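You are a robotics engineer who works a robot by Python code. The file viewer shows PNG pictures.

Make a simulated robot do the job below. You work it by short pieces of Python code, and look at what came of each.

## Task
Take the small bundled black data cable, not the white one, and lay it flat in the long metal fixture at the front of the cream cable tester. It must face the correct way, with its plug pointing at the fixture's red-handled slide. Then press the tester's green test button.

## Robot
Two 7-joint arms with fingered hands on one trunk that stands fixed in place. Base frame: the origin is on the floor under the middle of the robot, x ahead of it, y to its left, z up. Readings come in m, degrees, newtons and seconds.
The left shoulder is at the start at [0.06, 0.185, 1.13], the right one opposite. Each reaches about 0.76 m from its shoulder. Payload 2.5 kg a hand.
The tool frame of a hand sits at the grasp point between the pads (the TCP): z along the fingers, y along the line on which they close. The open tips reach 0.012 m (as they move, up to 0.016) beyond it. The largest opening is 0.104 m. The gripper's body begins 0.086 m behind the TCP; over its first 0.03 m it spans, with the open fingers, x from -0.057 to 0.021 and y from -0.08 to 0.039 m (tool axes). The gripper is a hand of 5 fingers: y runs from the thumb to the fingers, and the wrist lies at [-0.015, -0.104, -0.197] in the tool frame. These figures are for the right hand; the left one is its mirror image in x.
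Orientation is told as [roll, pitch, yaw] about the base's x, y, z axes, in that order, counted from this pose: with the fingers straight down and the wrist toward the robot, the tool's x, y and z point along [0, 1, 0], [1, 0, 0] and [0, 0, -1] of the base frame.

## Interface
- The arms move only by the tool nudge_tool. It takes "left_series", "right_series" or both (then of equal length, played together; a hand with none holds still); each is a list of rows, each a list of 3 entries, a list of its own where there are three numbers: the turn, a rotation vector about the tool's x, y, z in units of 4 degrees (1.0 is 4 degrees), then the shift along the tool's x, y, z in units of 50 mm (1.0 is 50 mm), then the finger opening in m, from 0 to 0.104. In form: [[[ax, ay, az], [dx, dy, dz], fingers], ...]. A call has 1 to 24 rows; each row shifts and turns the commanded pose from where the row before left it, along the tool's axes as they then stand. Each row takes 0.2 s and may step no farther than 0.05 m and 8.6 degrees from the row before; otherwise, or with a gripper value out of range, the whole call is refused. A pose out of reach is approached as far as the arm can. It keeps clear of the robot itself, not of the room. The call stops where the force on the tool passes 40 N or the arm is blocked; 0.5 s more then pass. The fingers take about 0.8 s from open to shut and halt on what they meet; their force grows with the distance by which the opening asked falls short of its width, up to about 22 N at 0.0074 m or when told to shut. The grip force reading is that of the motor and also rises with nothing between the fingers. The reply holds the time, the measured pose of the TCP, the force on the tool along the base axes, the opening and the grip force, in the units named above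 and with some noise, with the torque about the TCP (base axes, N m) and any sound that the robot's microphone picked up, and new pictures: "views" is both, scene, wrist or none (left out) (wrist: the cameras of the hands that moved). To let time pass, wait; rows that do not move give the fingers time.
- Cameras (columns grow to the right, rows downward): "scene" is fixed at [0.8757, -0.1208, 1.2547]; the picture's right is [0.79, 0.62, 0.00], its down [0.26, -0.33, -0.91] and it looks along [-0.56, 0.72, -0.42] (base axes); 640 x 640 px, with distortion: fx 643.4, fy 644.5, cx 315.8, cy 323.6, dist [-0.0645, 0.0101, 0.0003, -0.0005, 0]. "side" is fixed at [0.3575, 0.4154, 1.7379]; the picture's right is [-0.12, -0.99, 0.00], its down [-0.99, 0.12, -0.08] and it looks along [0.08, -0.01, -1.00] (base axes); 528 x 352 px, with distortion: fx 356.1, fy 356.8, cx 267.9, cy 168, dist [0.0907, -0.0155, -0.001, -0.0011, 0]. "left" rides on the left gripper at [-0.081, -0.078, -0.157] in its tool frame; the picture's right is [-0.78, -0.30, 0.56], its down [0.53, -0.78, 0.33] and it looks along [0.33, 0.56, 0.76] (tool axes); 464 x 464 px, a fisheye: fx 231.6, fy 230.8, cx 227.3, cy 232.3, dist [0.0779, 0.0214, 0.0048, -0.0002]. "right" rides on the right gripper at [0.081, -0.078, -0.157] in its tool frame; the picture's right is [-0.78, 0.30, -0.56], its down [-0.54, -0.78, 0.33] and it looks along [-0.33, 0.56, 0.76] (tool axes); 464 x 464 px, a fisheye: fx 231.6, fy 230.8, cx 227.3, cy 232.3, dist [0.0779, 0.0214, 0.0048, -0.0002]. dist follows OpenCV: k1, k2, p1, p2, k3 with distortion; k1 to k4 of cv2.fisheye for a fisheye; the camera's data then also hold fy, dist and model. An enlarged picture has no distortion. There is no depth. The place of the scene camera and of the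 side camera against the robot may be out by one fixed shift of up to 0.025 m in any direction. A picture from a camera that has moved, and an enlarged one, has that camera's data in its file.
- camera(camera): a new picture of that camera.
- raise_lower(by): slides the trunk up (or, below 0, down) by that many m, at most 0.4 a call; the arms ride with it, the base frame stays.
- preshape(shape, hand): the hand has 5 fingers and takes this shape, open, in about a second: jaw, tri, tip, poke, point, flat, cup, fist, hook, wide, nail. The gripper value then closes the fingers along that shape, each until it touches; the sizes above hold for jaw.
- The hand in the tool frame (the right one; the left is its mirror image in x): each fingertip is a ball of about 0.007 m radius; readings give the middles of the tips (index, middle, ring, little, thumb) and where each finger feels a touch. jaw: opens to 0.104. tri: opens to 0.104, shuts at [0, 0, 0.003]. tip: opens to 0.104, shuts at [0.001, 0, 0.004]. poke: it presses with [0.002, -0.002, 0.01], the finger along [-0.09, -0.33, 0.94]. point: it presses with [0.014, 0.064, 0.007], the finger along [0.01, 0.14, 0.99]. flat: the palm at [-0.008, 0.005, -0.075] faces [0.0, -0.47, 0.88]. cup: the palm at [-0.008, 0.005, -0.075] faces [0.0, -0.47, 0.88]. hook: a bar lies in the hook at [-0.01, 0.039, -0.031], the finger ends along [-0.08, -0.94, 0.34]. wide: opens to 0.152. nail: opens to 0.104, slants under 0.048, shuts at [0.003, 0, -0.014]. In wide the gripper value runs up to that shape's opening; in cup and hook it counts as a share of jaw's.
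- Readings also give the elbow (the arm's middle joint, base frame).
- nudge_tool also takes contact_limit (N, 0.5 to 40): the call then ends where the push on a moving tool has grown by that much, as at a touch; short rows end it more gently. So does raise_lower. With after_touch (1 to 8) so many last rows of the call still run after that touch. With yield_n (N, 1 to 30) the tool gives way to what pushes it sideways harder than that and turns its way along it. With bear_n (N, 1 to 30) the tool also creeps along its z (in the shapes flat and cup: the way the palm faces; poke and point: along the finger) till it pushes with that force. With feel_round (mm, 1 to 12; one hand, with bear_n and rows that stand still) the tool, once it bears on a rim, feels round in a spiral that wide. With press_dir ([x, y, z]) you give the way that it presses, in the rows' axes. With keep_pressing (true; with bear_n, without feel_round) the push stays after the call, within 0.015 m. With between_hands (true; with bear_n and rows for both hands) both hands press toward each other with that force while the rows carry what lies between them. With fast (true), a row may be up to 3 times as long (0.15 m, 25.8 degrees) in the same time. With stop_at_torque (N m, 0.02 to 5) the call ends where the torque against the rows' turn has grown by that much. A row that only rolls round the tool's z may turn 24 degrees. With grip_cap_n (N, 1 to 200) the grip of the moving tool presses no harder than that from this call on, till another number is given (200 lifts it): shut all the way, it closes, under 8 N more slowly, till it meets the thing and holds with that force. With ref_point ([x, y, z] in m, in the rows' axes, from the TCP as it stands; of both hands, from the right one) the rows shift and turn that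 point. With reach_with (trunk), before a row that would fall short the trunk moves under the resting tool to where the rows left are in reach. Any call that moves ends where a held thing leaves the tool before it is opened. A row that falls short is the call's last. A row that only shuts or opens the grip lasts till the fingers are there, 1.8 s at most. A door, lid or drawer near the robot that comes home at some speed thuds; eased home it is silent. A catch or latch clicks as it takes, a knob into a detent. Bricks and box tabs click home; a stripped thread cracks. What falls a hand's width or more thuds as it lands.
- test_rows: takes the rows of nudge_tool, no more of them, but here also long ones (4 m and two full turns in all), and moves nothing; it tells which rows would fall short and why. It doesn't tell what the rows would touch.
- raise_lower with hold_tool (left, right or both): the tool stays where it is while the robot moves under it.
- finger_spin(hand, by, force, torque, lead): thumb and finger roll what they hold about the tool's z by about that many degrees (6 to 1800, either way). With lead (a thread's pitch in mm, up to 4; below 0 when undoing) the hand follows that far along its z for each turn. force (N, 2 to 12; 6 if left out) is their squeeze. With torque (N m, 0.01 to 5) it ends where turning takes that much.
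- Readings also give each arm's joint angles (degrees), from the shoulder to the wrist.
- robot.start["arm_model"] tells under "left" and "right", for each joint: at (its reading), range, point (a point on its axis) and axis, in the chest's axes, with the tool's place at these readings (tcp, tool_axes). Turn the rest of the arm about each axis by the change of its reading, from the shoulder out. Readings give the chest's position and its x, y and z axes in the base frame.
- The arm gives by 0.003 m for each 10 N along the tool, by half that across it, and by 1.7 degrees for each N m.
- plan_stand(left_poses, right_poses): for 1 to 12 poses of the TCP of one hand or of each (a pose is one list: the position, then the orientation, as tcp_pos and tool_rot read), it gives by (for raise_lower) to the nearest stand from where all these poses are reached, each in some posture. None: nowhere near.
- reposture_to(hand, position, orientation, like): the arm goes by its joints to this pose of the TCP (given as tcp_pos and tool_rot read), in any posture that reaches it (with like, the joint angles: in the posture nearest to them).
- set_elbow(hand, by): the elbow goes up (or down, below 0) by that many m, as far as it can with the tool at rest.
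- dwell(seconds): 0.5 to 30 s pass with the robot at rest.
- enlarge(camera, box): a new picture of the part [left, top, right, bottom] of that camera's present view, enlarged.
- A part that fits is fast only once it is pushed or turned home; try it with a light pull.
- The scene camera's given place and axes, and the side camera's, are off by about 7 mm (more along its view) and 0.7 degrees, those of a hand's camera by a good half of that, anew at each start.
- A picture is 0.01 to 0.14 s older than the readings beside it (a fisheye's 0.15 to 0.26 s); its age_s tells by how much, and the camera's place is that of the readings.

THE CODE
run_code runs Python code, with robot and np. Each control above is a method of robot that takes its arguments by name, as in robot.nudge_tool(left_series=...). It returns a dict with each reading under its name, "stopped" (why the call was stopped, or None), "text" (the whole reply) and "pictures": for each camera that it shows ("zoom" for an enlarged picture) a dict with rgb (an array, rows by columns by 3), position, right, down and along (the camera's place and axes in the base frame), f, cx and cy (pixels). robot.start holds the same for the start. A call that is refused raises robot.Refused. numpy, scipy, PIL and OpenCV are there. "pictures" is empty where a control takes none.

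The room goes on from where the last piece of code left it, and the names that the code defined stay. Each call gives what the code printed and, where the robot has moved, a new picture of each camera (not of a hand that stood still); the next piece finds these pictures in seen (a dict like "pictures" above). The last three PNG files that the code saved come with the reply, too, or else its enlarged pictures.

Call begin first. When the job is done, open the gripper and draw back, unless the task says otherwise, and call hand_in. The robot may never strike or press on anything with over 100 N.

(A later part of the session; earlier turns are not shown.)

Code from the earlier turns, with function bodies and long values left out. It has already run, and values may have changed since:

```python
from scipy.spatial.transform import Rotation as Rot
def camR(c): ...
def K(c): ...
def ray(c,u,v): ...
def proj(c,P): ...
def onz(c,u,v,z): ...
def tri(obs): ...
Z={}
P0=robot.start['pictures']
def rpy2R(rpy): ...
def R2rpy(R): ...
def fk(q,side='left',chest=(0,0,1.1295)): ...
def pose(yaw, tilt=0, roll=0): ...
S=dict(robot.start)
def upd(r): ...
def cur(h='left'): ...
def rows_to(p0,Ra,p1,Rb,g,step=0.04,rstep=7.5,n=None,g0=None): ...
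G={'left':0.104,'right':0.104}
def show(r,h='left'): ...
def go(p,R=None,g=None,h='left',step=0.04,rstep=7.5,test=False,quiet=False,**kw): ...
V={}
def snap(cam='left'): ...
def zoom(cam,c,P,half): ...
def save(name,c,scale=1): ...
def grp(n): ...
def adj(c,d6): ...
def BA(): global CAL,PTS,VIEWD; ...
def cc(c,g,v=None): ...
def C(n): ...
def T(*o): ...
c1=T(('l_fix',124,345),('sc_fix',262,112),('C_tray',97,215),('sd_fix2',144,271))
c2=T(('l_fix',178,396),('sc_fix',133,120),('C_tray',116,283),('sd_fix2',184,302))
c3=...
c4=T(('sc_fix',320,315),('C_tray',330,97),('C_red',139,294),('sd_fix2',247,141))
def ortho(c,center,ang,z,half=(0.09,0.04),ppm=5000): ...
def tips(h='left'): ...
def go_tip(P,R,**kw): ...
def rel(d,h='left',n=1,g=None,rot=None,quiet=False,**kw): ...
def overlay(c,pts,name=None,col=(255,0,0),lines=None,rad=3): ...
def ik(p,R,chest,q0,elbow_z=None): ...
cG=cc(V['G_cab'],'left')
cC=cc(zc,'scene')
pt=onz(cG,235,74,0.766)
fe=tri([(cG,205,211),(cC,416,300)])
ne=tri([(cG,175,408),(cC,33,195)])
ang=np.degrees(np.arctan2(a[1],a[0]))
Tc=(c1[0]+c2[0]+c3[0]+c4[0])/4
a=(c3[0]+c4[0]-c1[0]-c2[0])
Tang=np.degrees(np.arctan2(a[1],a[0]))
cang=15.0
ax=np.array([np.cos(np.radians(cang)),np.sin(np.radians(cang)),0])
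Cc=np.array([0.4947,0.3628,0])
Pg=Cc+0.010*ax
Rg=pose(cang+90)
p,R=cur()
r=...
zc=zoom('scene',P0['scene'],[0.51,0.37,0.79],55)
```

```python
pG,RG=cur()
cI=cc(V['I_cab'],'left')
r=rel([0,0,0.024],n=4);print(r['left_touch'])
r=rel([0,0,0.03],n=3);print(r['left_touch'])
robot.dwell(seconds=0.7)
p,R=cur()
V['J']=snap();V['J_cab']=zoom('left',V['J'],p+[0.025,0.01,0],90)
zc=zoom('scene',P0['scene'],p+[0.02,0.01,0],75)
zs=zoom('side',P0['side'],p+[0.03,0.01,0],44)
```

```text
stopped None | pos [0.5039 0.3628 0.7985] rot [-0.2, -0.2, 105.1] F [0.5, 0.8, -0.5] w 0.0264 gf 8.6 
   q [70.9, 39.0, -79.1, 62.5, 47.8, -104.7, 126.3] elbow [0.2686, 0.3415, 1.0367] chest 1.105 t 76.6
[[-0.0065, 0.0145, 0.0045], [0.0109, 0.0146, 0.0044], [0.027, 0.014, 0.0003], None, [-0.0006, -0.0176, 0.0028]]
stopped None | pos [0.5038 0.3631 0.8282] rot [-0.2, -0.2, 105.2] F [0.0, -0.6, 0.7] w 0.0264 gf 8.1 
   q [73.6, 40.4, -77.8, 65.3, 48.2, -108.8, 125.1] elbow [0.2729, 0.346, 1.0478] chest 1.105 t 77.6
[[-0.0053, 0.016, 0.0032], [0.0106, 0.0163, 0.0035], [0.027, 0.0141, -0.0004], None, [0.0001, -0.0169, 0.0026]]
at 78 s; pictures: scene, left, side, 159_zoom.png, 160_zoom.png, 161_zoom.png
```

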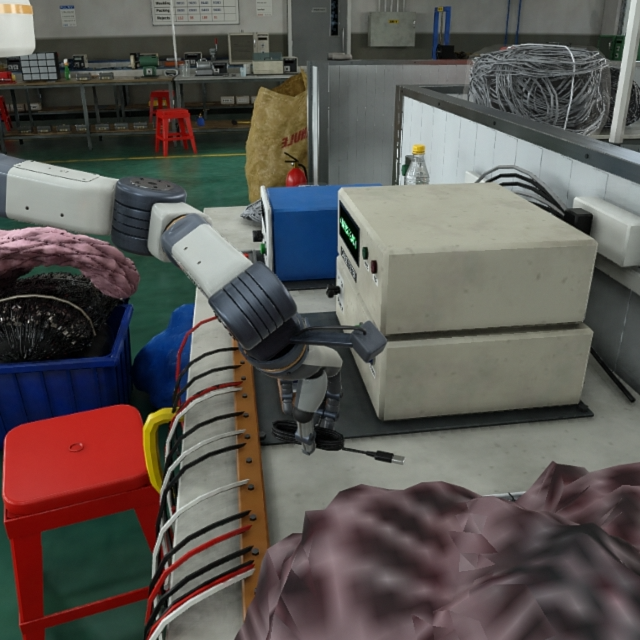

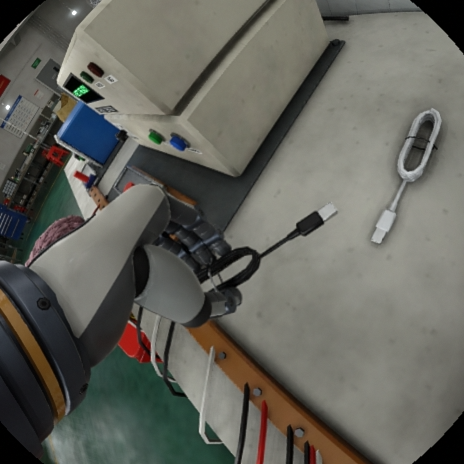

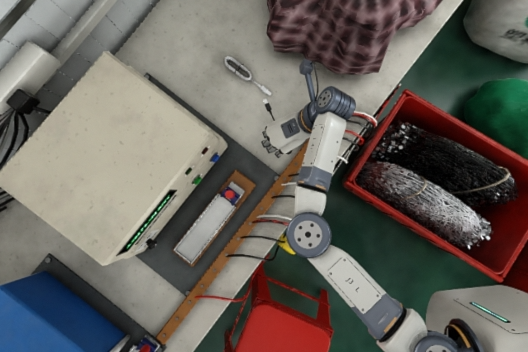

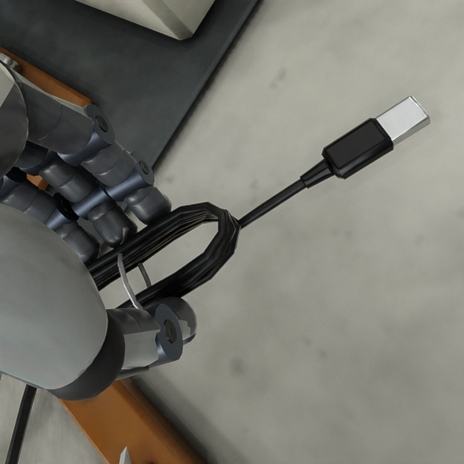

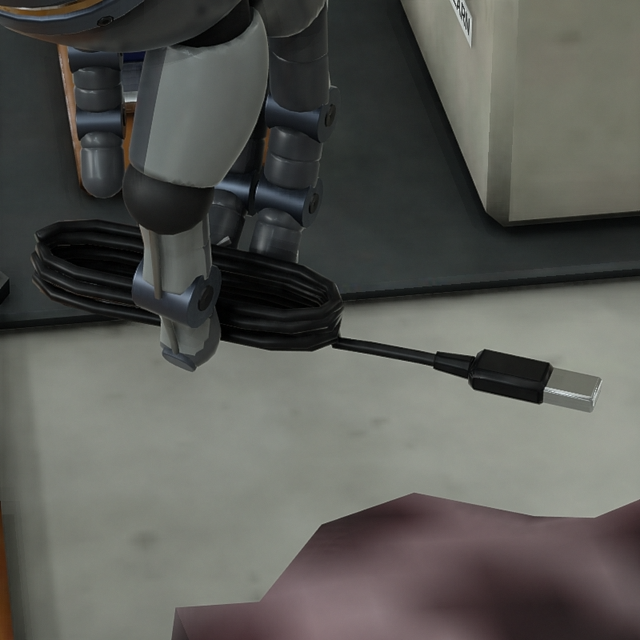

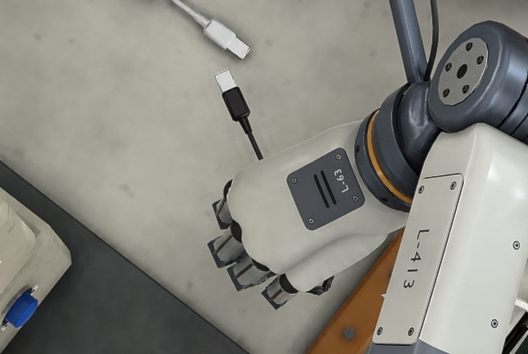

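```python
cJ=cc(V['J_cab'],'left');cC=cc(zc,'scene');cS=cc(zs,'side')
p,R=cur()
pt=tri([(cJ,420,108),(cC,597,387),(cS,222,72)]);ju=tri([(cJ,240,225),(cC,338,343)]);sr=tri([(cJ,303,183),(cC,436,361)])
print(pt,ju,sr)
ptT=R.T@(pt[0]-p);juT=R.T@(ju[0]-p);srT=R.T@(sr[0]-p);print('tool',ptT,juT,srT)
a=ptT-juT;print('yaw in hand',np.degrees(np.arctan2(a[1],-a[0])))
print('when on table: plug tip',RG.T@(onz(cI,457,80,0.766)-pG),'junction',RG.T@(onz(cI,281,200,0.763)-pG))
tu=np.array([np.cos(np.radians(Tang)),np.sin(np.radians(Tang)),0]);tv=np.array([-tu[1],tu[0],0])
Tc0=np.array([Tc[0],Tc[1],0])+0.001*tv
for ch in (1.105,1.16,1.2):
  for ez in (1.0,1.05,1.1,1.15):
    q,e,el=ik(Tc0-0.023*tu+[0,0,0.80],pose(40.5),ch,np.array([50,110,-70,100,50,-50,50.]),ez);print(ch,ez,np.round(q),round(e,1),el)
```

```text
(array([0.6031, 0.3927, 0.8194]), array([0.001 , 0.0006, 0.0004])) (array([0.5357, 0.3729, 0.8157]), array([0.0007, 0.0007])) (array([0.561 , 0.3816, 0.8157]), array([0.0007, 0.0007]))
tool [-0.1035  0.0025  0.0092] [-0.0333  0.001   0.0126] [-0.06    0.0028  0.0128]
yaw in hand 1.218182219453873
when on table: plug tip [-0.1019  0.0052  0.0091] junction [-0.0329  0.0021  0.0118]
1.105 1.0 [ 132.  126. -126.   92.   57.  -55.   17.] 0.0 [-0.0388  0.4142  1.    ]
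1.105 1.05 [ 113.  119. -122.   92.   63.  -44.   25.] 0.0 [-0.0414  0.4299  1.05  ]
1.105 1.1 [  88.  113. -112.   92.   69.  -33.   33.] 0.0 [-0.0292  0.4406  1.1   ]
1.105 1.15 [ 52. 110. -92.  92.  73. -20.  43.] 0.0 [0.0003 0.4452 1.15  ]
1.16 1.0 [ 149.  134. -134.   86.   48.  -55.    8.] 0.0 [-0.0211  0.3878  1.    ]
1.16 1.05 [ 134.  125. -137.   86.   55.  -44.   19.] 0.0 [-0.0327  0.4144  1.05  ]
1.16 1.1 [ 117.  116. -137.   86.   61.  -33.   30.] 0.0 [-0.0261  0.4346  1.1   ]
1.16 1.15 [  89.  107. -125.   86.   62.  -21.   45.] 0.0 [-0.0015  0.4485  1.15  ]
1.2 1.0 [ 161.  143. -133.   79.   41.  -56.   -3.] 0.0 [0.0048 0.359  1.    ]
1.2 1.05 [ 108.  105. -147.   80.   56.  -17.   49.] 2.6 [0.009  0.4487 1.1661]
1.2 1.1 [ 106.  104. -147.   80.   55.  -16.   51.] 1.3 [0.013  0.4498 1.1688]
1.2 1.15 [ 105.  103. -147.   80.   55.  -16.   53.] 0.3 [0.0157 0.4505 1.1706]
at 78 s; pictures: none, as the robot has not moved
```

```python
def uv(P): return np.array([P[:2]@tu[:2],P[:2]@tv[:2],P[2]])
kn=T(('sd_fix2',90,257),('l_fix',45,335),('C_tray',40,155));print('knob',kn,uv(kn[0]),'green',uv(PTS['green']),'tray',uv(Tc0))
Rp_=pose(Tang+90-1.5)
Pt=Tc0-0.0245*tu
go([0.47,0.385,0.895],Rp_,test=True)
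r=go([0.47,0.385,0.895],Rp_,rstep=5);print(r['left_touch'])
go(Pt-0.01*tv+[0,0,0.895],Rp_,test=True)
```

```text
knob (array([0.2712, 0.7139, 0.8314]), array([0.9133, 1.6729, 1.6972])) [-0.3098  0.698   0.8314] green [-0.1168  0.7016  0.8451] tray [-0.2063  0.6219  0.    ]
every row is in reach
left fingertips at the last pose, as now bent (base frame): [[0.489, 0.395, 0.891], [0.477, 0.407, 0.891], [0.466, 0.419, 0.895], [0.453, 0.428, 0.907], [0.454, 0.37, 0.892]]
stopped None | pos [0.4686 0.3862 0.8959] rot [0.0, 0.0, 43.2] F [0.2, -0.5, -0.4] w 0.0254 gf 8.0 
   q [77.2, 74.5, -77.3, 105.5, 51.0, -81.4, 76.2] elbow [0.1513, 0.4415, 1.0876] chest 1.1041 t 81.3
[[-0.0064, 0.0152, 0.0033], [0.0114, 0.0139, 0.0046], [0.0263, 0.0143, 0.0009], None, [0.0015, -0.0169, 0.0028]]
every row is in reach
left fingertips at the last pose, as now bent (base frame): [[0.285, 0.606, 0.891], [0.274, 0.617, 0.891], [0.263, 0.629, 0.894], [0.25, 0.638, 0.907], [0.251, 0.58, 0.892]]
at 81 s; pictures: scene, left, side
```

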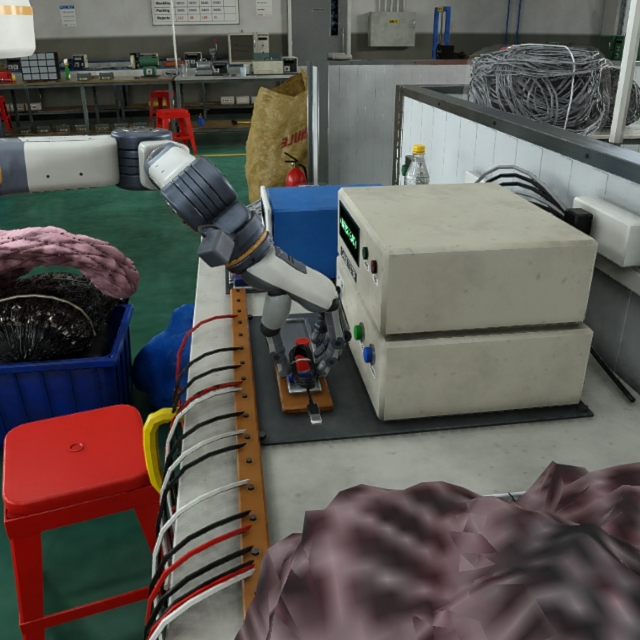

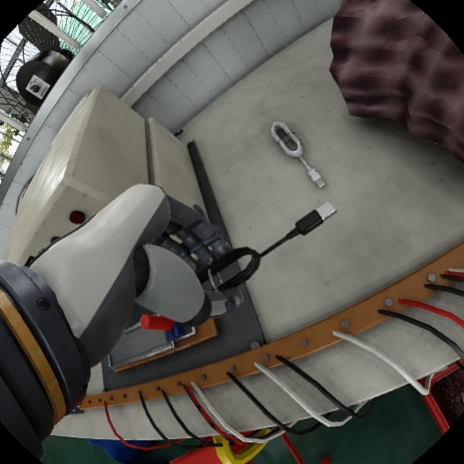

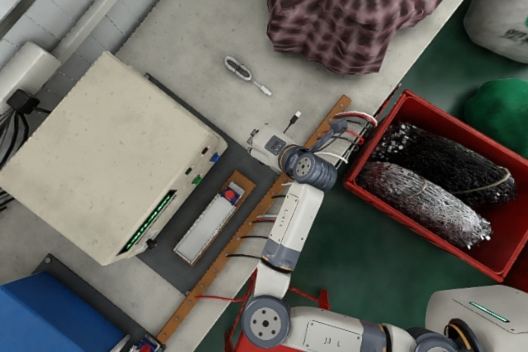

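```python
r=go(Pt-0.008*tv+[0,0,0.895],Rp_,step=0.025);print(r['left_touch'])
r=go(Pt-0.004*tu+[0,0,0.865],Rp_,step=0.01);print(r['left_touch'])
robot.dwell(seconds=0.7)
p,R=cur();print(uv(p),uv(Pt))
V['K']=snap();V['K_cab']=zoom('left',V['K'],p+0.04*tu-[0,0,0.04],100)
zc=zoom('scene',P0['scene'],p+[0.01,0,-0.03],60)
zs=zoom('side',P0['side'],Tc+[0,0,0.02],50)
```

```text
stopped None | pos [0.2704 0.5961 0.8946] rot [0.1, 0.0, 44.0] F [-0.2, 0.0, 0.4] w 0.0252 gf 7.9 
   q [73.2, 119.5, -85.1, 100.2, 76.2, -46.4, 34.1] elbow [-0.0497, 0.4303, 1.1389] chest 1.104 t 84.1
[[-0.0061, 0.0155, 0.0038], [0.01, 0.0139, 0.0051], [0.0272, 0.0143, 0.0015], None, [-0.0006, -0.0178, 0.0024]]
stopped None | pos [0.2694 0.608  0.8653] rot [0.0, 0.0, 44.1] F [-0.9, 1.0, 0.8] w 0.0252 gf 8.1 
   q [72.7, 117.0, -90.5, 96.1, 75.6, -40.4, 34.0] elbow [-0.0398, 0.4348, 1.135] chest 1.104 t 85.1
[[-0.0064, 0.0149, 0.0045], [0.0102, 0.0141, 0.0049], [0.0272, 0.0141, 0.0001], None, [0.0, -0.0172, 0.0027]]
[-0.2366  0.6215  0.8653] [-0.2308  0.6219  0.    ]
at 86 s; pictures: scene, left, side, 171_zoom.png, 172_zoom.png, 173_zoom.png
```

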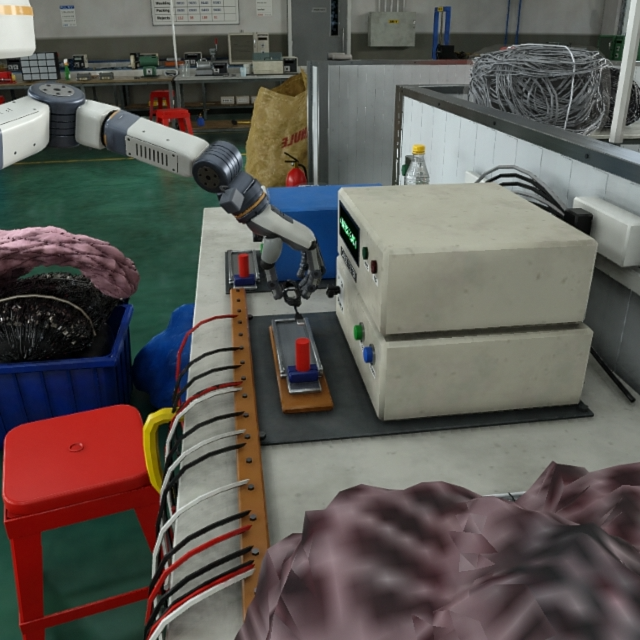

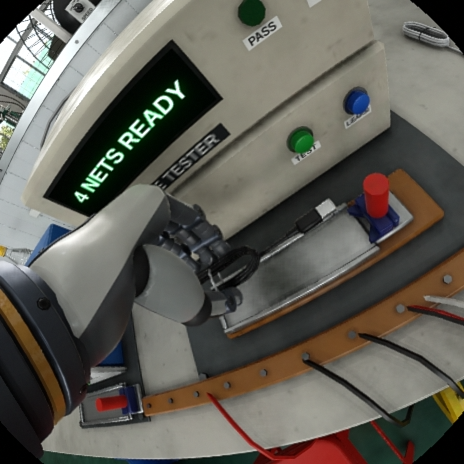

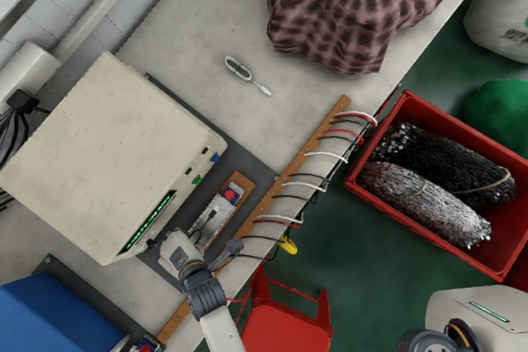

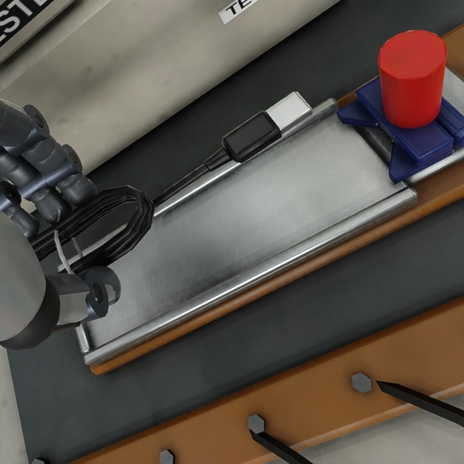

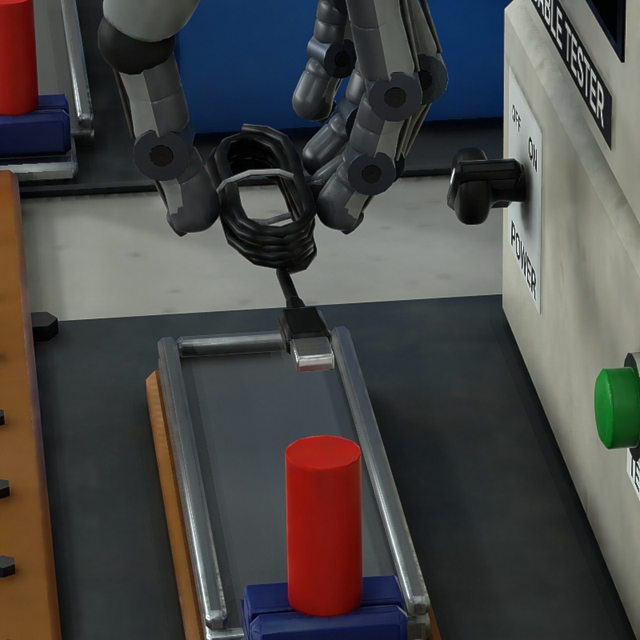

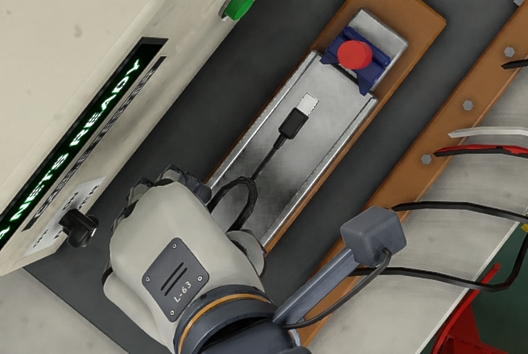

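```python
cK=cc(V['K_cab'],'left');cC=cc(zc,'scene');cS=cc(zs,'side')
pt=tri([(cK,304,101),(cC,316,358),(cS,313,97)]);ju=tri([(cK,155,202),(cC,283,272),(cS,256,178)])
print(uv(pt[0])-uv(Tc0),pt[1],uv(ju[0])-uv(Tc0),ju[1],'tcp',uv(p)-uv(Tc0))
print('rail ends seen now',uv(onz(cK,411,197,0.79))-uv(Tc0),uv(onz(cK,331,104,0.79))-uv(Tc0),uv(onz(cK,88,358,0.79))-uv(Tc0))
d=Pt+[0,0,0.818]-p
r=rel(d,n=8,contact_limit=4);p,R=cur();print(uv(p)-uv(Tc0))
robot.dwell(seconds=0.7)
V['L']=snap();V['L_cab']=zoom('left',V['L'],p+0.04*tu-[0,0,0.02],100)
zc=zoom('scene',P0['scene'],p+[0.01,0,0.0],55)
zs=zoom('side',P0['side'],Tc+[0,0,0.02],50)
```

```text
[0.0729 0.002  0.8582] [0.0006 0.0003 0.0007] [ 0.0047 -0.0001  0.855 ] [0.0011 0.0007 0.0013] tcp [-0.0303 -0.0004  0.8653]
rail ends seen now [ 0.0905 -0.0298  0.79  ] [0.091  0.0279 0.79  ] [-0.0907 -0.0277  0.79  ]
stopped None | pos [0.2746 0.6051 0.8172] rot [0.1, 0.0, 43.5] F [-0.2, 0.1, 0.0] w 0.0252 gf 8.1 
   q [71.5, 112.8, -98.9, 94.0, 69.3, -31.7, 41.6] elbow [-0.0237, 0.4416, 1.1274] chest 1.104 t 88.1
[-0.0246  0.0012  0.8172]
at 89 s; pictures: scene, left, side, 178_zoom.png, 179_zoom.png, 180_zoom.png
```

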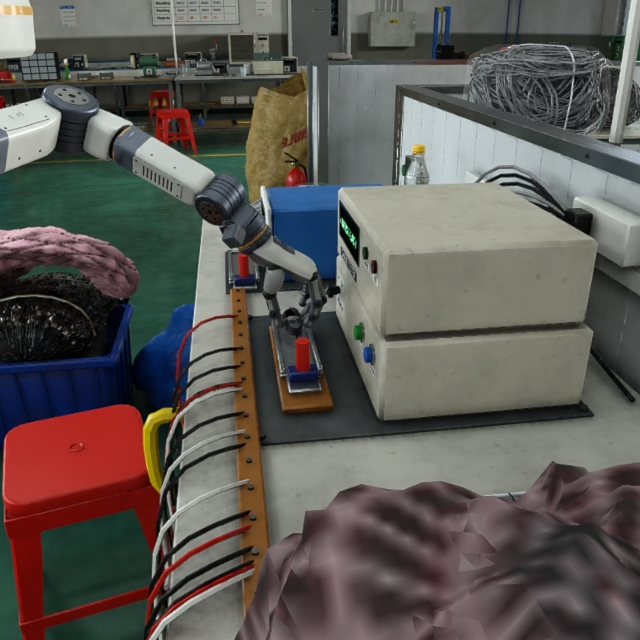

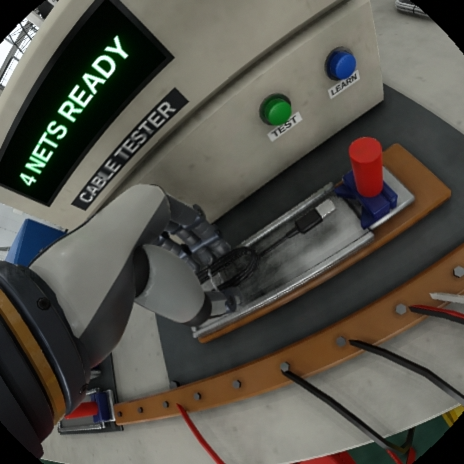

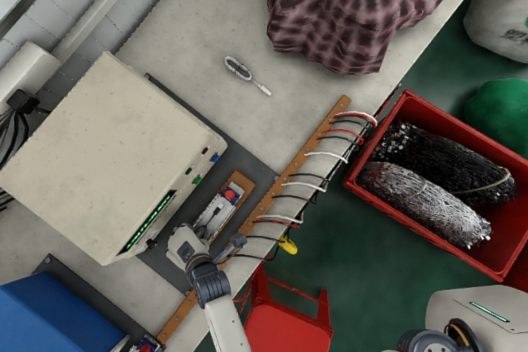

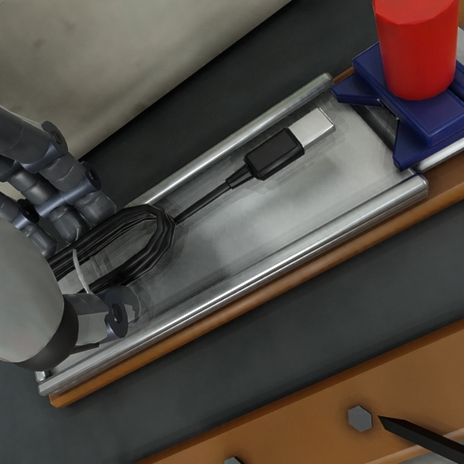

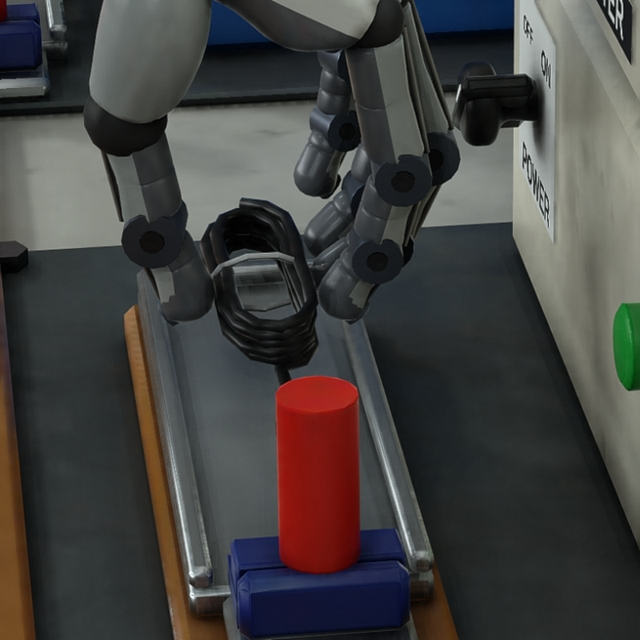

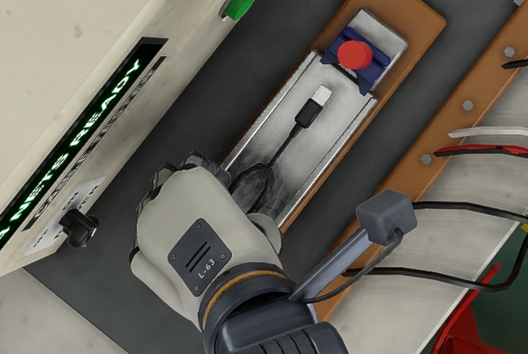

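```python
r=rel(-0.001*tv+[0,0,0.795-p[2]],n=14,contact_limit=2.5);p,R=cur();print(uv(p)-uv(Tc0),r['left_touch'])
r=upd(robot.dwell(seconds=0.7));print(r['left_force'],r['left_ft_torque'])
V['M']=snap();V['M_cab']=zoom('left',V['M'],p+0.04*tu-[0,0,0.01],100)
zc=zoom('scene',P0['scene'],p+[0.01,0,0.0],54)
```

```text
stopped stopped in row 11 (left hand): the force on the tool changed by as much as was asked; the commanded pose now lies on the row's line, as far along as the tool got | pos [0.2731 0.6034 0.8036] rot [0.1, 0.0, 43.5] F [-0.4, 0.0, -0.2] w 0.0259 gf 8.2 
   q [71.2, 111.7, -101.4, 93.2, 67.3, -29.3, 44.1] elbow [-0.0207, 0.4423, 1.1265] chest 1.104 t 91.5
[-0.0244 -0.0011  0.8036] [[-0.0067, 0.0158, 0.0035], [0.0115, 0.0138, 0.0035], [0.0265, 0.0129, 0.0015], None, [0.0003, -0.0181, 0.0039]]
[0.8, -0.3, -0.6] [0.0, 0.03, -0.02]
at 92 s; pictures: scene, left, side, 185_zoom.png, 186_zoom.png
```

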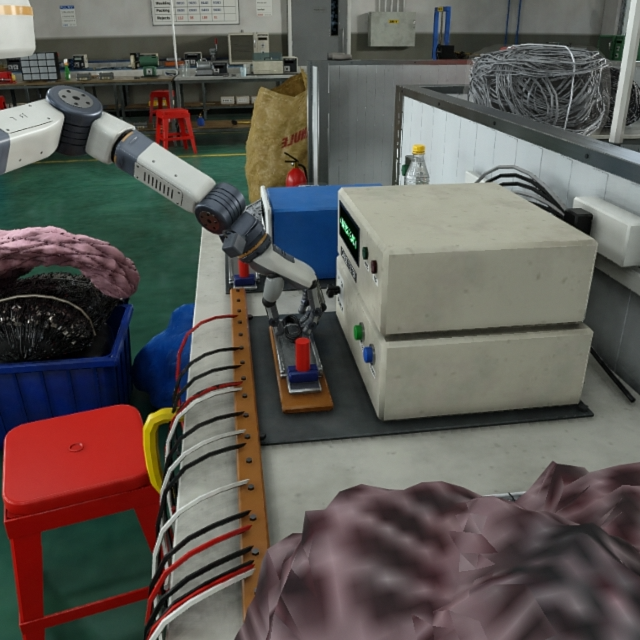

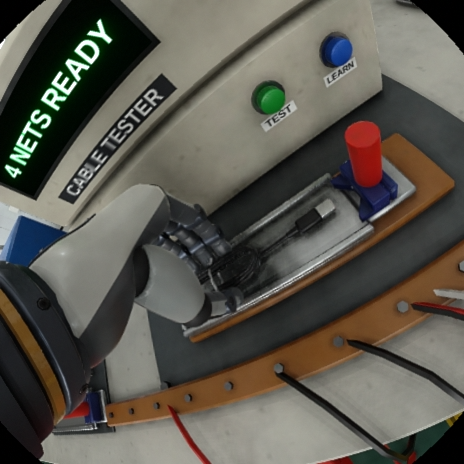

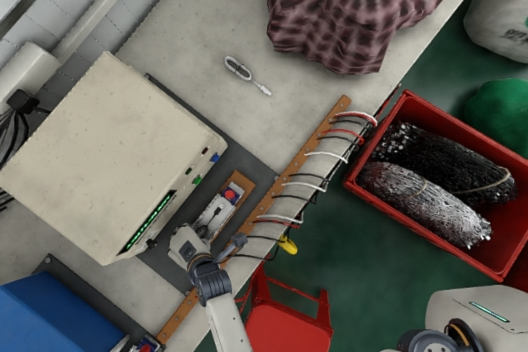

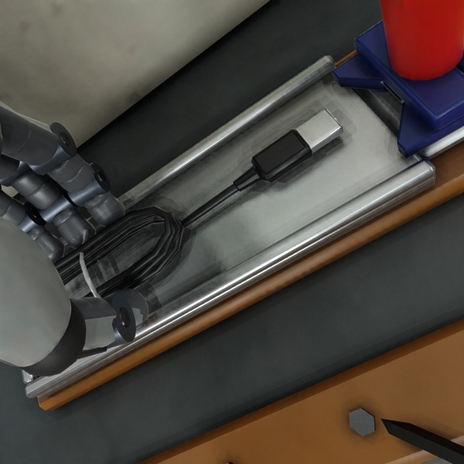

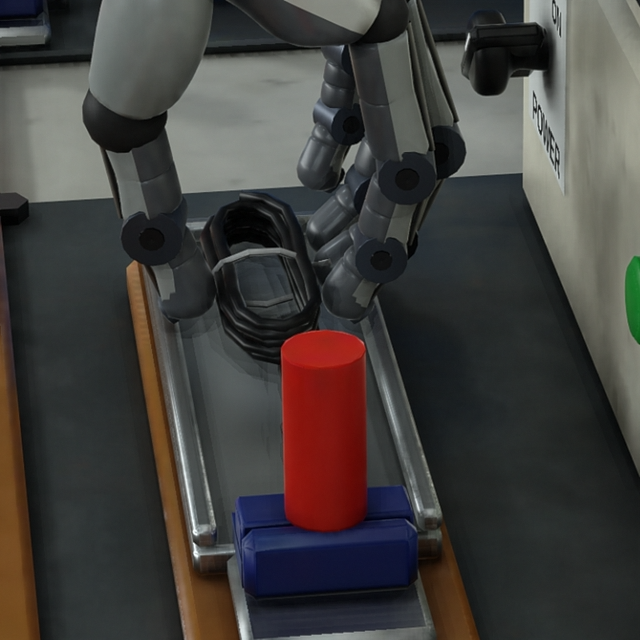

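```python
for i in range(5):
    r=rel([0,0,-0.0007],quiet=True);r=upd(robot.dwell(seconds=0.5));print(r['left_tcp_pos'],r['left_force'],r['left_ft_torque'],r['left_gripper_width'],r['left_touch'])
    if r['left_force'][2]>1.8: break
p,R=cur()
V['M']=snap();V['M_cab']=zoom('left',V['M'],p+0.04*tu-[0,0,0.01],80)
zc=zoom('scene',P0['scene'],p+[0.01,0,0.0],54)
```

```text
[0.2731, 0.6035, 0.8037] [0.5, 0.5, 0.1] [-0.02, -0.02, 0.03] 0.0259 [[-0.0073, 0.015, 0.0046], [0.0108, 0.0138, 0.0044], [0.0272, 0.0131, 0.001], None, [-0.0002, -0.0187, 0.003]]
[0.2731, 0.6034, 0.8035] [0.7, 0.0, 2.7] [-0.09, 0.04, 0.0] 0.0259 [[-0.0061, 0.0151, 0.0047], [0.0108, 0.0141, 0.0044], [0.027, 0.0136, 0.0017], None, [-0.0017, -0.0193, 0.0058]]
at 94 s; pictures: scene, side, 193_zoom.png, 194_zoom.png
```

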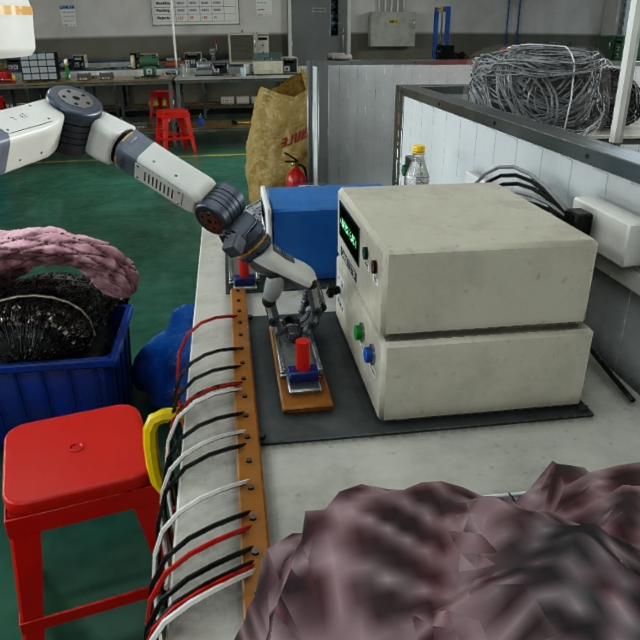

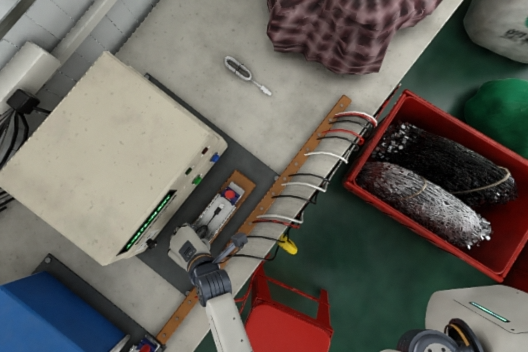

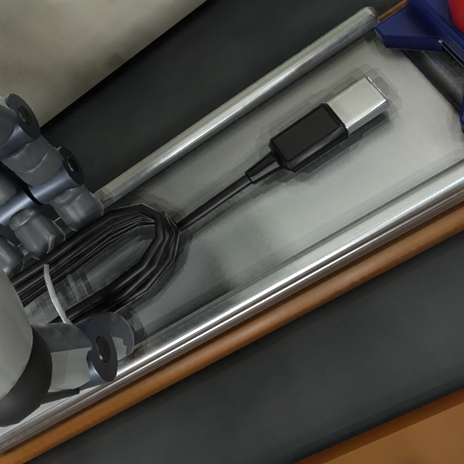

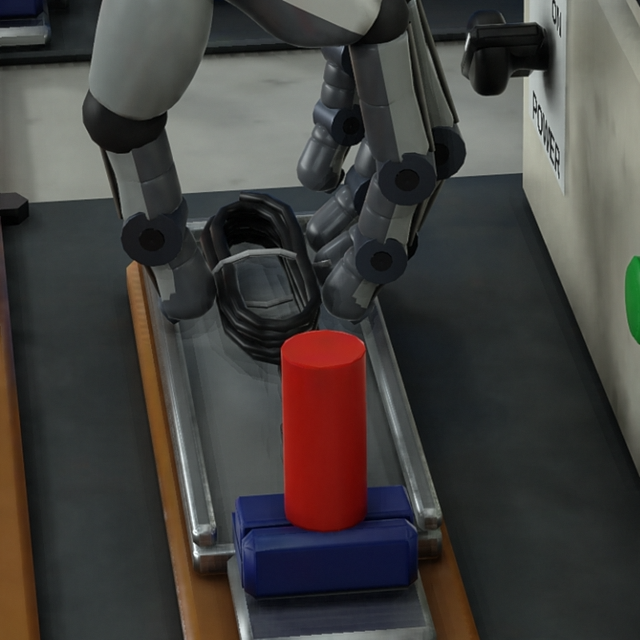

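```python
r=rel(0.001*tv+[0,0,0.0005],n=2)
r=rel([0,0,0],n=3,g=0.031);print(r['left_fingertips'],r.get('left_touch'))
r=rel([0,0,0.001],n=3,g=0.039);print(r['left_fingertips'],r.get('left_touch'))
print(r['text'][-300:])
p,R=cur()
V['N']=snap();V['N_cab']=zoom('left',V['N'],p+0.04*tu-[0,0,0.01],80)
zc=zoom('scene',P0['scene'],p+[0.01,0,0.0],54)
```

```text
stopped None | pos [0.2731 0.6034 0.8034] rot [0.1, 0.1, 43.5] F [0.6, 0.4, 3.1] w 0.026 gf 8.0 
   q [71.1, 111.6, -101.4, 93.2, 67.4, -29.2, 44.0] elbow [-0.0173, 0.4413, 1.1262] chest 1.104 t 94.2
stopped None | pos [0.2732 0.6033 0.8033] rot [0.1, 0.1, 43.5] F [0.3, -0.2, 2.6] w 0.0314 gf 0.0 
   q [71.1, 111.6, -101.4, 93.2, 67.4, -29.2, 44.1] elbow [-0.0173, 0.4413, 1.1262] chest 1.104 t 95.6
[[-0.0064, 0.022, 0.0041], [0.0109, 0.0222, 0.0036], [0.0283, 0.0202, 0.0015], [0.0428, 0.0191, -0.0115], [-0.0002, -0.0249, 0.0035]] [None, None, None, None, [-0.0039, -0.0281, 0.0121]]
stopped None | pos [0.2744 0.6038 0.804 ] rot [0.2, 0.0, 43.5] F [-0.4, -0.3, 0.0] w 0.0402 gf 0.1 
   q [71.2, 111.5, -101.4, 93.0, 67.3, -29.2, 44.2] elbow [-0.0173, 0.4413, 1.1262] chest 1.104 t 96.6
[[-0.0053, 0.0265, 0.0038], [0.0103, 0.0269, 0.0045], [0.0287, 0.0276, 0.0002], [0.0425, 0.0284, -0.0122], [0.0001, -0.0281, 0.0022]] None
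[119.3, 70.7, -71.3, 134.4, -83.7, 100.0, -116.1]
right_elbow: [0.1491, -0.434, 1.1638]
left joints allow a turn about the tool's z of: [0.0, -140.0]
trunk travel left (down, up): [-0.499, 0.441]
chest position: [-0.0001, 0.0008, 1.104]
chest axes: [[1.0, 0.0, 0.0], [0.0, 1.0, 0.0], [0.0, 0.0, 1.0]]
at 97 s; pictures: scene, left, side, 200_zoom.png, 201_zoom.png
```

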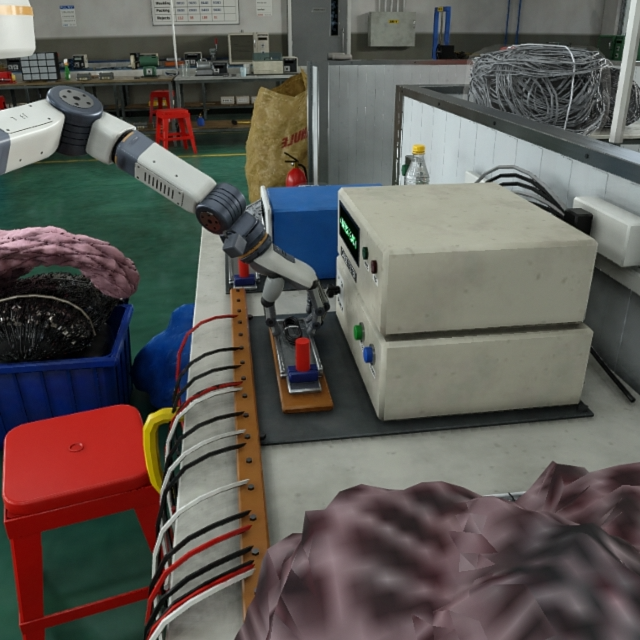

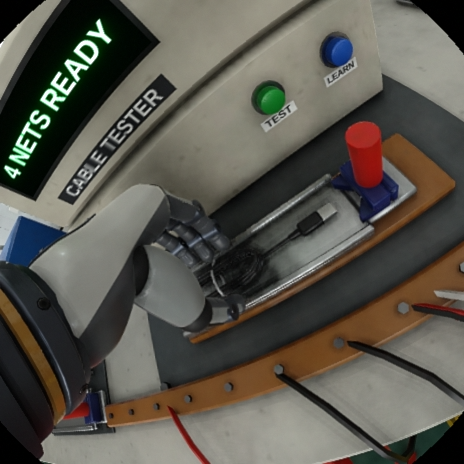

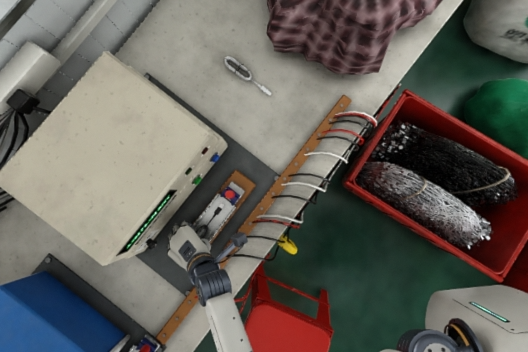

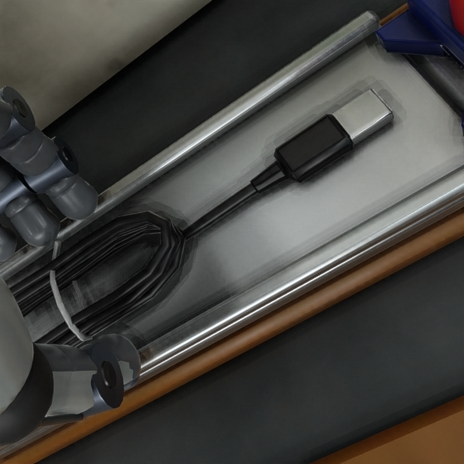

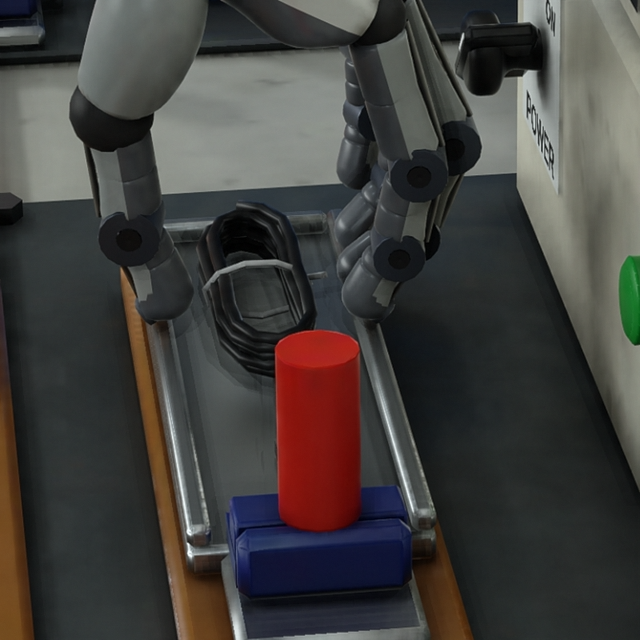

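```python
rel([0,0,0.04],n=5)
rel(-0.02*tv+[0,0,0.06],n=4)
go(Tc0-0.075*tv-0.06*tu+[0,0,0.91],pose(45))
robot.dwell(seconds=0.7)
V['O']=snap();V['O_cab']=zoom('left',V['O'],Tc,95);V['O_btn']=zoom('left',V['O'],PTS['green'],40)
zs=zoom('side',P0['side'],Tc,50)
zc=zoom('scene',P0['scene'],Tc,54)
ims=[ortho(c,Tc0,Tang,0.790,(0.13,0.04),ppm=3800) for c in(cc(V['O_cab'],'left'),cc(zs,'side'))]
save('o.png',np.vstack(ims));save('o1.png',zc);save('o2.png',np.hstack([V['O_cab']['rgb'],V['O_btn']['rgb']]))
```

```text
stopped None | pos [0.2725 0.6046 0.8442] rot [0.2, 0.0, 43.5] F [-0.6, 0.4, -0.3] w 0.0394 gf 0.2 
   q [70.6, 115.2, -93.3, 95.9, 72.9, -36.1, 37.9] elbow [-0.0341, 0.4371, 1.1377] chest 1.104 t 98.1
stopped None | pos [0.2604 0.5897 0.9056] rot [0.2, -0.1, 43.5] F [0.5, -0.9, -0.6] w 0.0394 gf 0.3 
   q [70.1, 122.5, -82.3, 102.9, 78.4, -45.9, 33.6] elbow [-0.0618, 0.422, 1.1481] chest 1.104 t 99.3
stopped None | pos [0.1937 0.5755 0.9078] rot [-0.4, -0.1, 44.9] F [-0.6, -0.2, 0.4] w 0.0394 gf 0.0 
   q [73.2, 136.1, -86.7, 111.4, 81.5, -43.7, 28.4] elbow [-0.1136, 0.3882, 1.1569] chest 1.1045 t 100.2
at 101 s; pictures: scene, left, side, o.png, o1.png, o2.png
```

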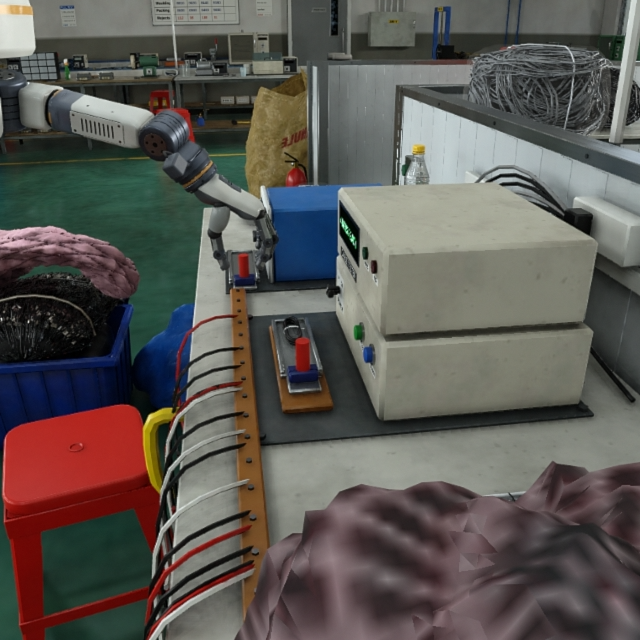

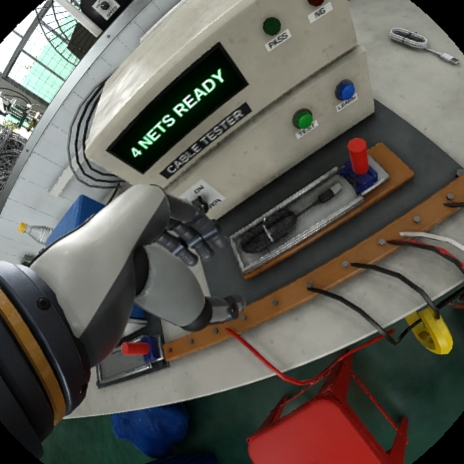

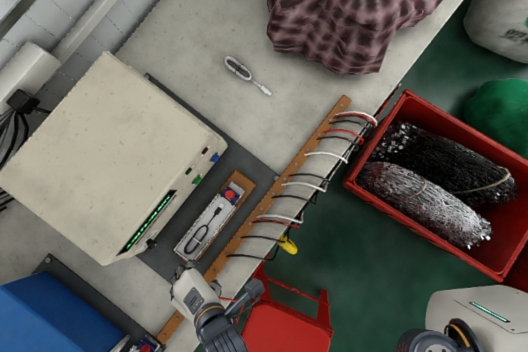

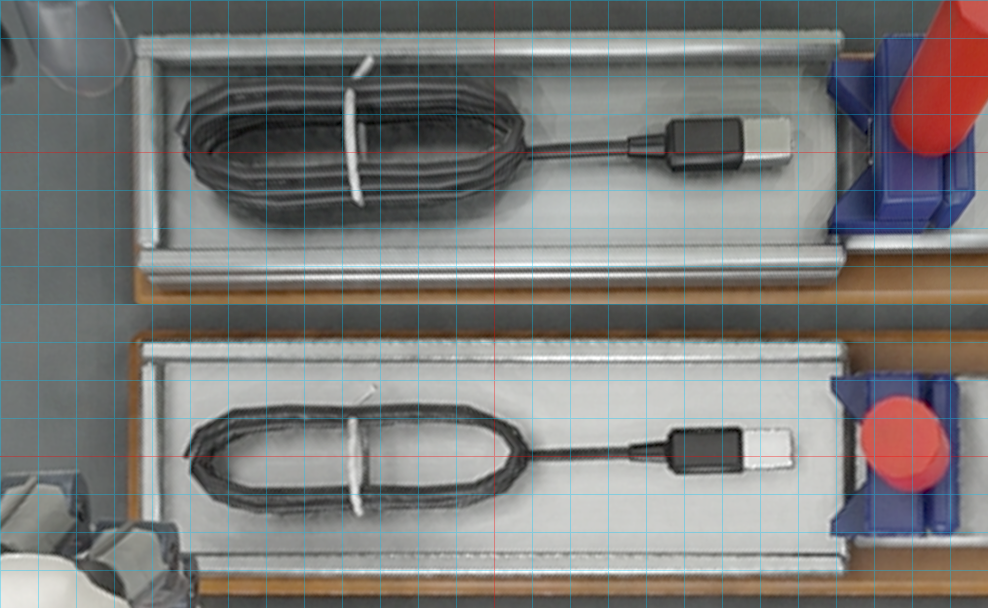

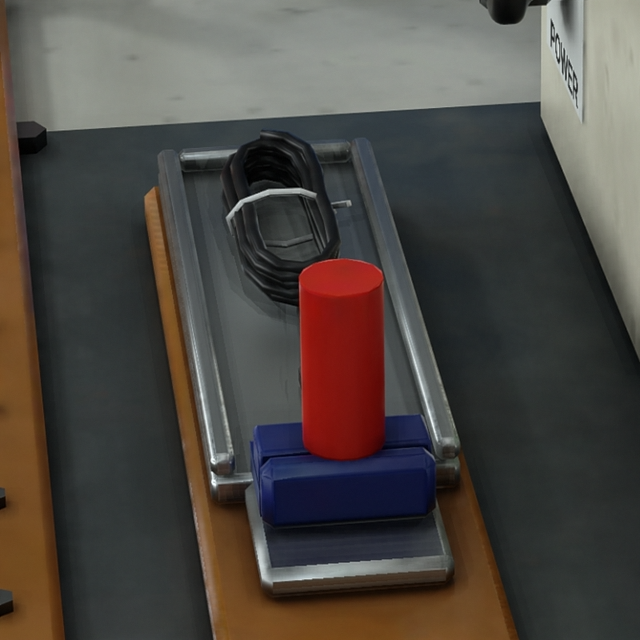

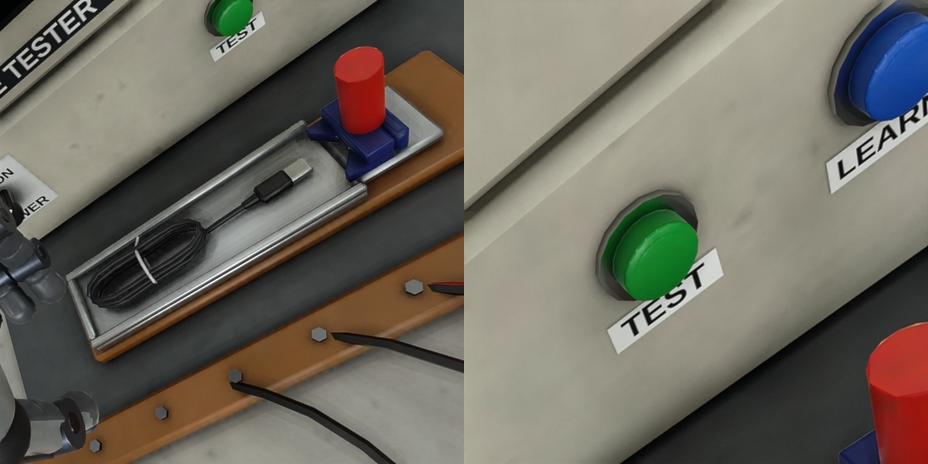

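```python
gb=tri([(cc(V['O_btn'],'left'),198,258),(C('sc_fix'),462,170),(C('sd_fix2'),200,110),(cc(V['M'],'left'),270,100),(cc(V['L'],'left'),278,113)]);print(gb,uv(gb[0]))
GB=gb[0]
go(Tc0-0.085*tv-0.03*tu+[0,0,0.95],pose(45))
r=upd(robot.preshape(shape='point',hand='left'));G['left']=0.104
r=rel([0,0,0],n=3);print(r['left_fingertips'])
tipP=np.array(r['left_fingertips'][0])
def press_R(inc,roll,az=0):
    hdir=Rot.from_euler('z',az,degrees=True).apply(tv)
    f=np.cos(np.radians(inc))*hdir-np.sin(np.radians(inc))*np.array([0,0,1.])
    y=np.array([0,0,1.])-f*f[2];y/=np.linalg.norm(y)
    y=Rot.from_rotvec(f*np.radians(roll)).apply(y)
    Rf=np.array([np.cross(y,f),y,f]).T
    ft=np.array([-0.01,0.14,0.99]);ft/=np.linalg.norm(ft);yt=np.array([0,1.,0])-ft*ft[1];yt/=np.linalg.norm(yt)
    return Rf@np.array([np.cross(yt,ft),yt,ft])
box=np.array([[x,y,z] for x in(-0.027,0.058) for y in(-0.052,0.0,0.04) for z in(-0.012,-0.07,-0.129)]+[[-0.081,-0.078,-0.157],[0.015,-0.104,-0.197]])
q0=np.array(S['left_joint angles'],float)
for inc,roll in [(60,0),(45,45),(40,60),(35,75),(35,90),(45,75)]:
    R=press_R(inc,roll);p=GB-0.007*tv-R@tipP
    B=np.array([uv(b) for b in p+box@R.T])
    q,e,el=ik(p,R,1.104,q0,1.08)
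    print(inc,roll,'min z',B[:,2].min().round(3),'at',B[B[:,2].argmin()],'cam',B[-2],'maxv',B[:,1].max().round(3),np.round(q),round(e,1))
```

```text
(array([0.4105, 0.5815, 0.8467]), array([0.0004, 0.0019, 0.0011, 0.0019, 0.001 ])) [-0.1176  0.702   0.8467]
stopped None | pos [0.2109 0.5487 0.9502] rot [0.1, -0.1, 45.6] F [-0.8, -1.2, -0.7] w 0.0394 gf 0.1 
   q [72.5, 136.5, -76.3, 117.4, 81.5, -53.5, 34.8] elbow [-0.1127, 0.3888, 1.1663] chest 1.1041 t 101.7
stopped None | pos [0.2112 0.5483 0.9502] rot [0.2, 0.0, 45.4] F [0.2, -1.2, -0.1] w 0.096 gf 0.2 
   q [72.5, 136.5, -76.2, 117.4, 81.6, -53.6, 34.8] elbow [-0.113, 0.3853, 1.1652] chest 1.1041 t 104.0
[[-0.0131, 0.0627, 0.0], [0.0102, -0.0068, -0.0569], [0.025, -0.0098, -0.0634], [0.0376, -0.0105, -0.0673], [-0.018, 0.0308, -0.0265]]
60 0 min z 0.815 at [-0.1036  0.5842  0.8148] cam [-0.0482  0.5061  0.939 ] maxv 0.67 [ 100.  109. -127.  113.    6.  -48.   96.] 0.0
45 45 min z 0.803 at [-0.1869  0.6124  0.8034] cam [-0.1515  0.4782  0.8766] maxv 0.709 [  97.  115. -128.   98.  -48.  -13.  102.] 0.0
40 60 min z 0.812 at [-0.2075  0.63    0.8124] cam [-0.1846  0.485   0.8677] maxv 0.716 [  97.  115. -126.   93.   83.    7.  -45.] 0.0
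35 75 min z 0.828 at [-0.2221  0.6479  0.8278] cam [-0.2131  0.4962  0.8669] maxv 0.718 [  98.  114. -124.   90.   21.    7.    2.] 0.0
35 90 min z 0.844 at [-0.1385  0.6748  0.8437] cam [-0.2351  0.5123  0.8898] maxv 0.723 [ 100.  113. -118.   88.  -49.   15.   60.] 0.0
45 75 min z 0.836 at [-0.2221  0.6453  0.8363] cam [-0.2131  0.5027  0.9011] maxv 0.729 [ 100.  112. -118.   87.  -55.   17.   82.] 0.0
at 104 s; pictures: scene, left, side
```

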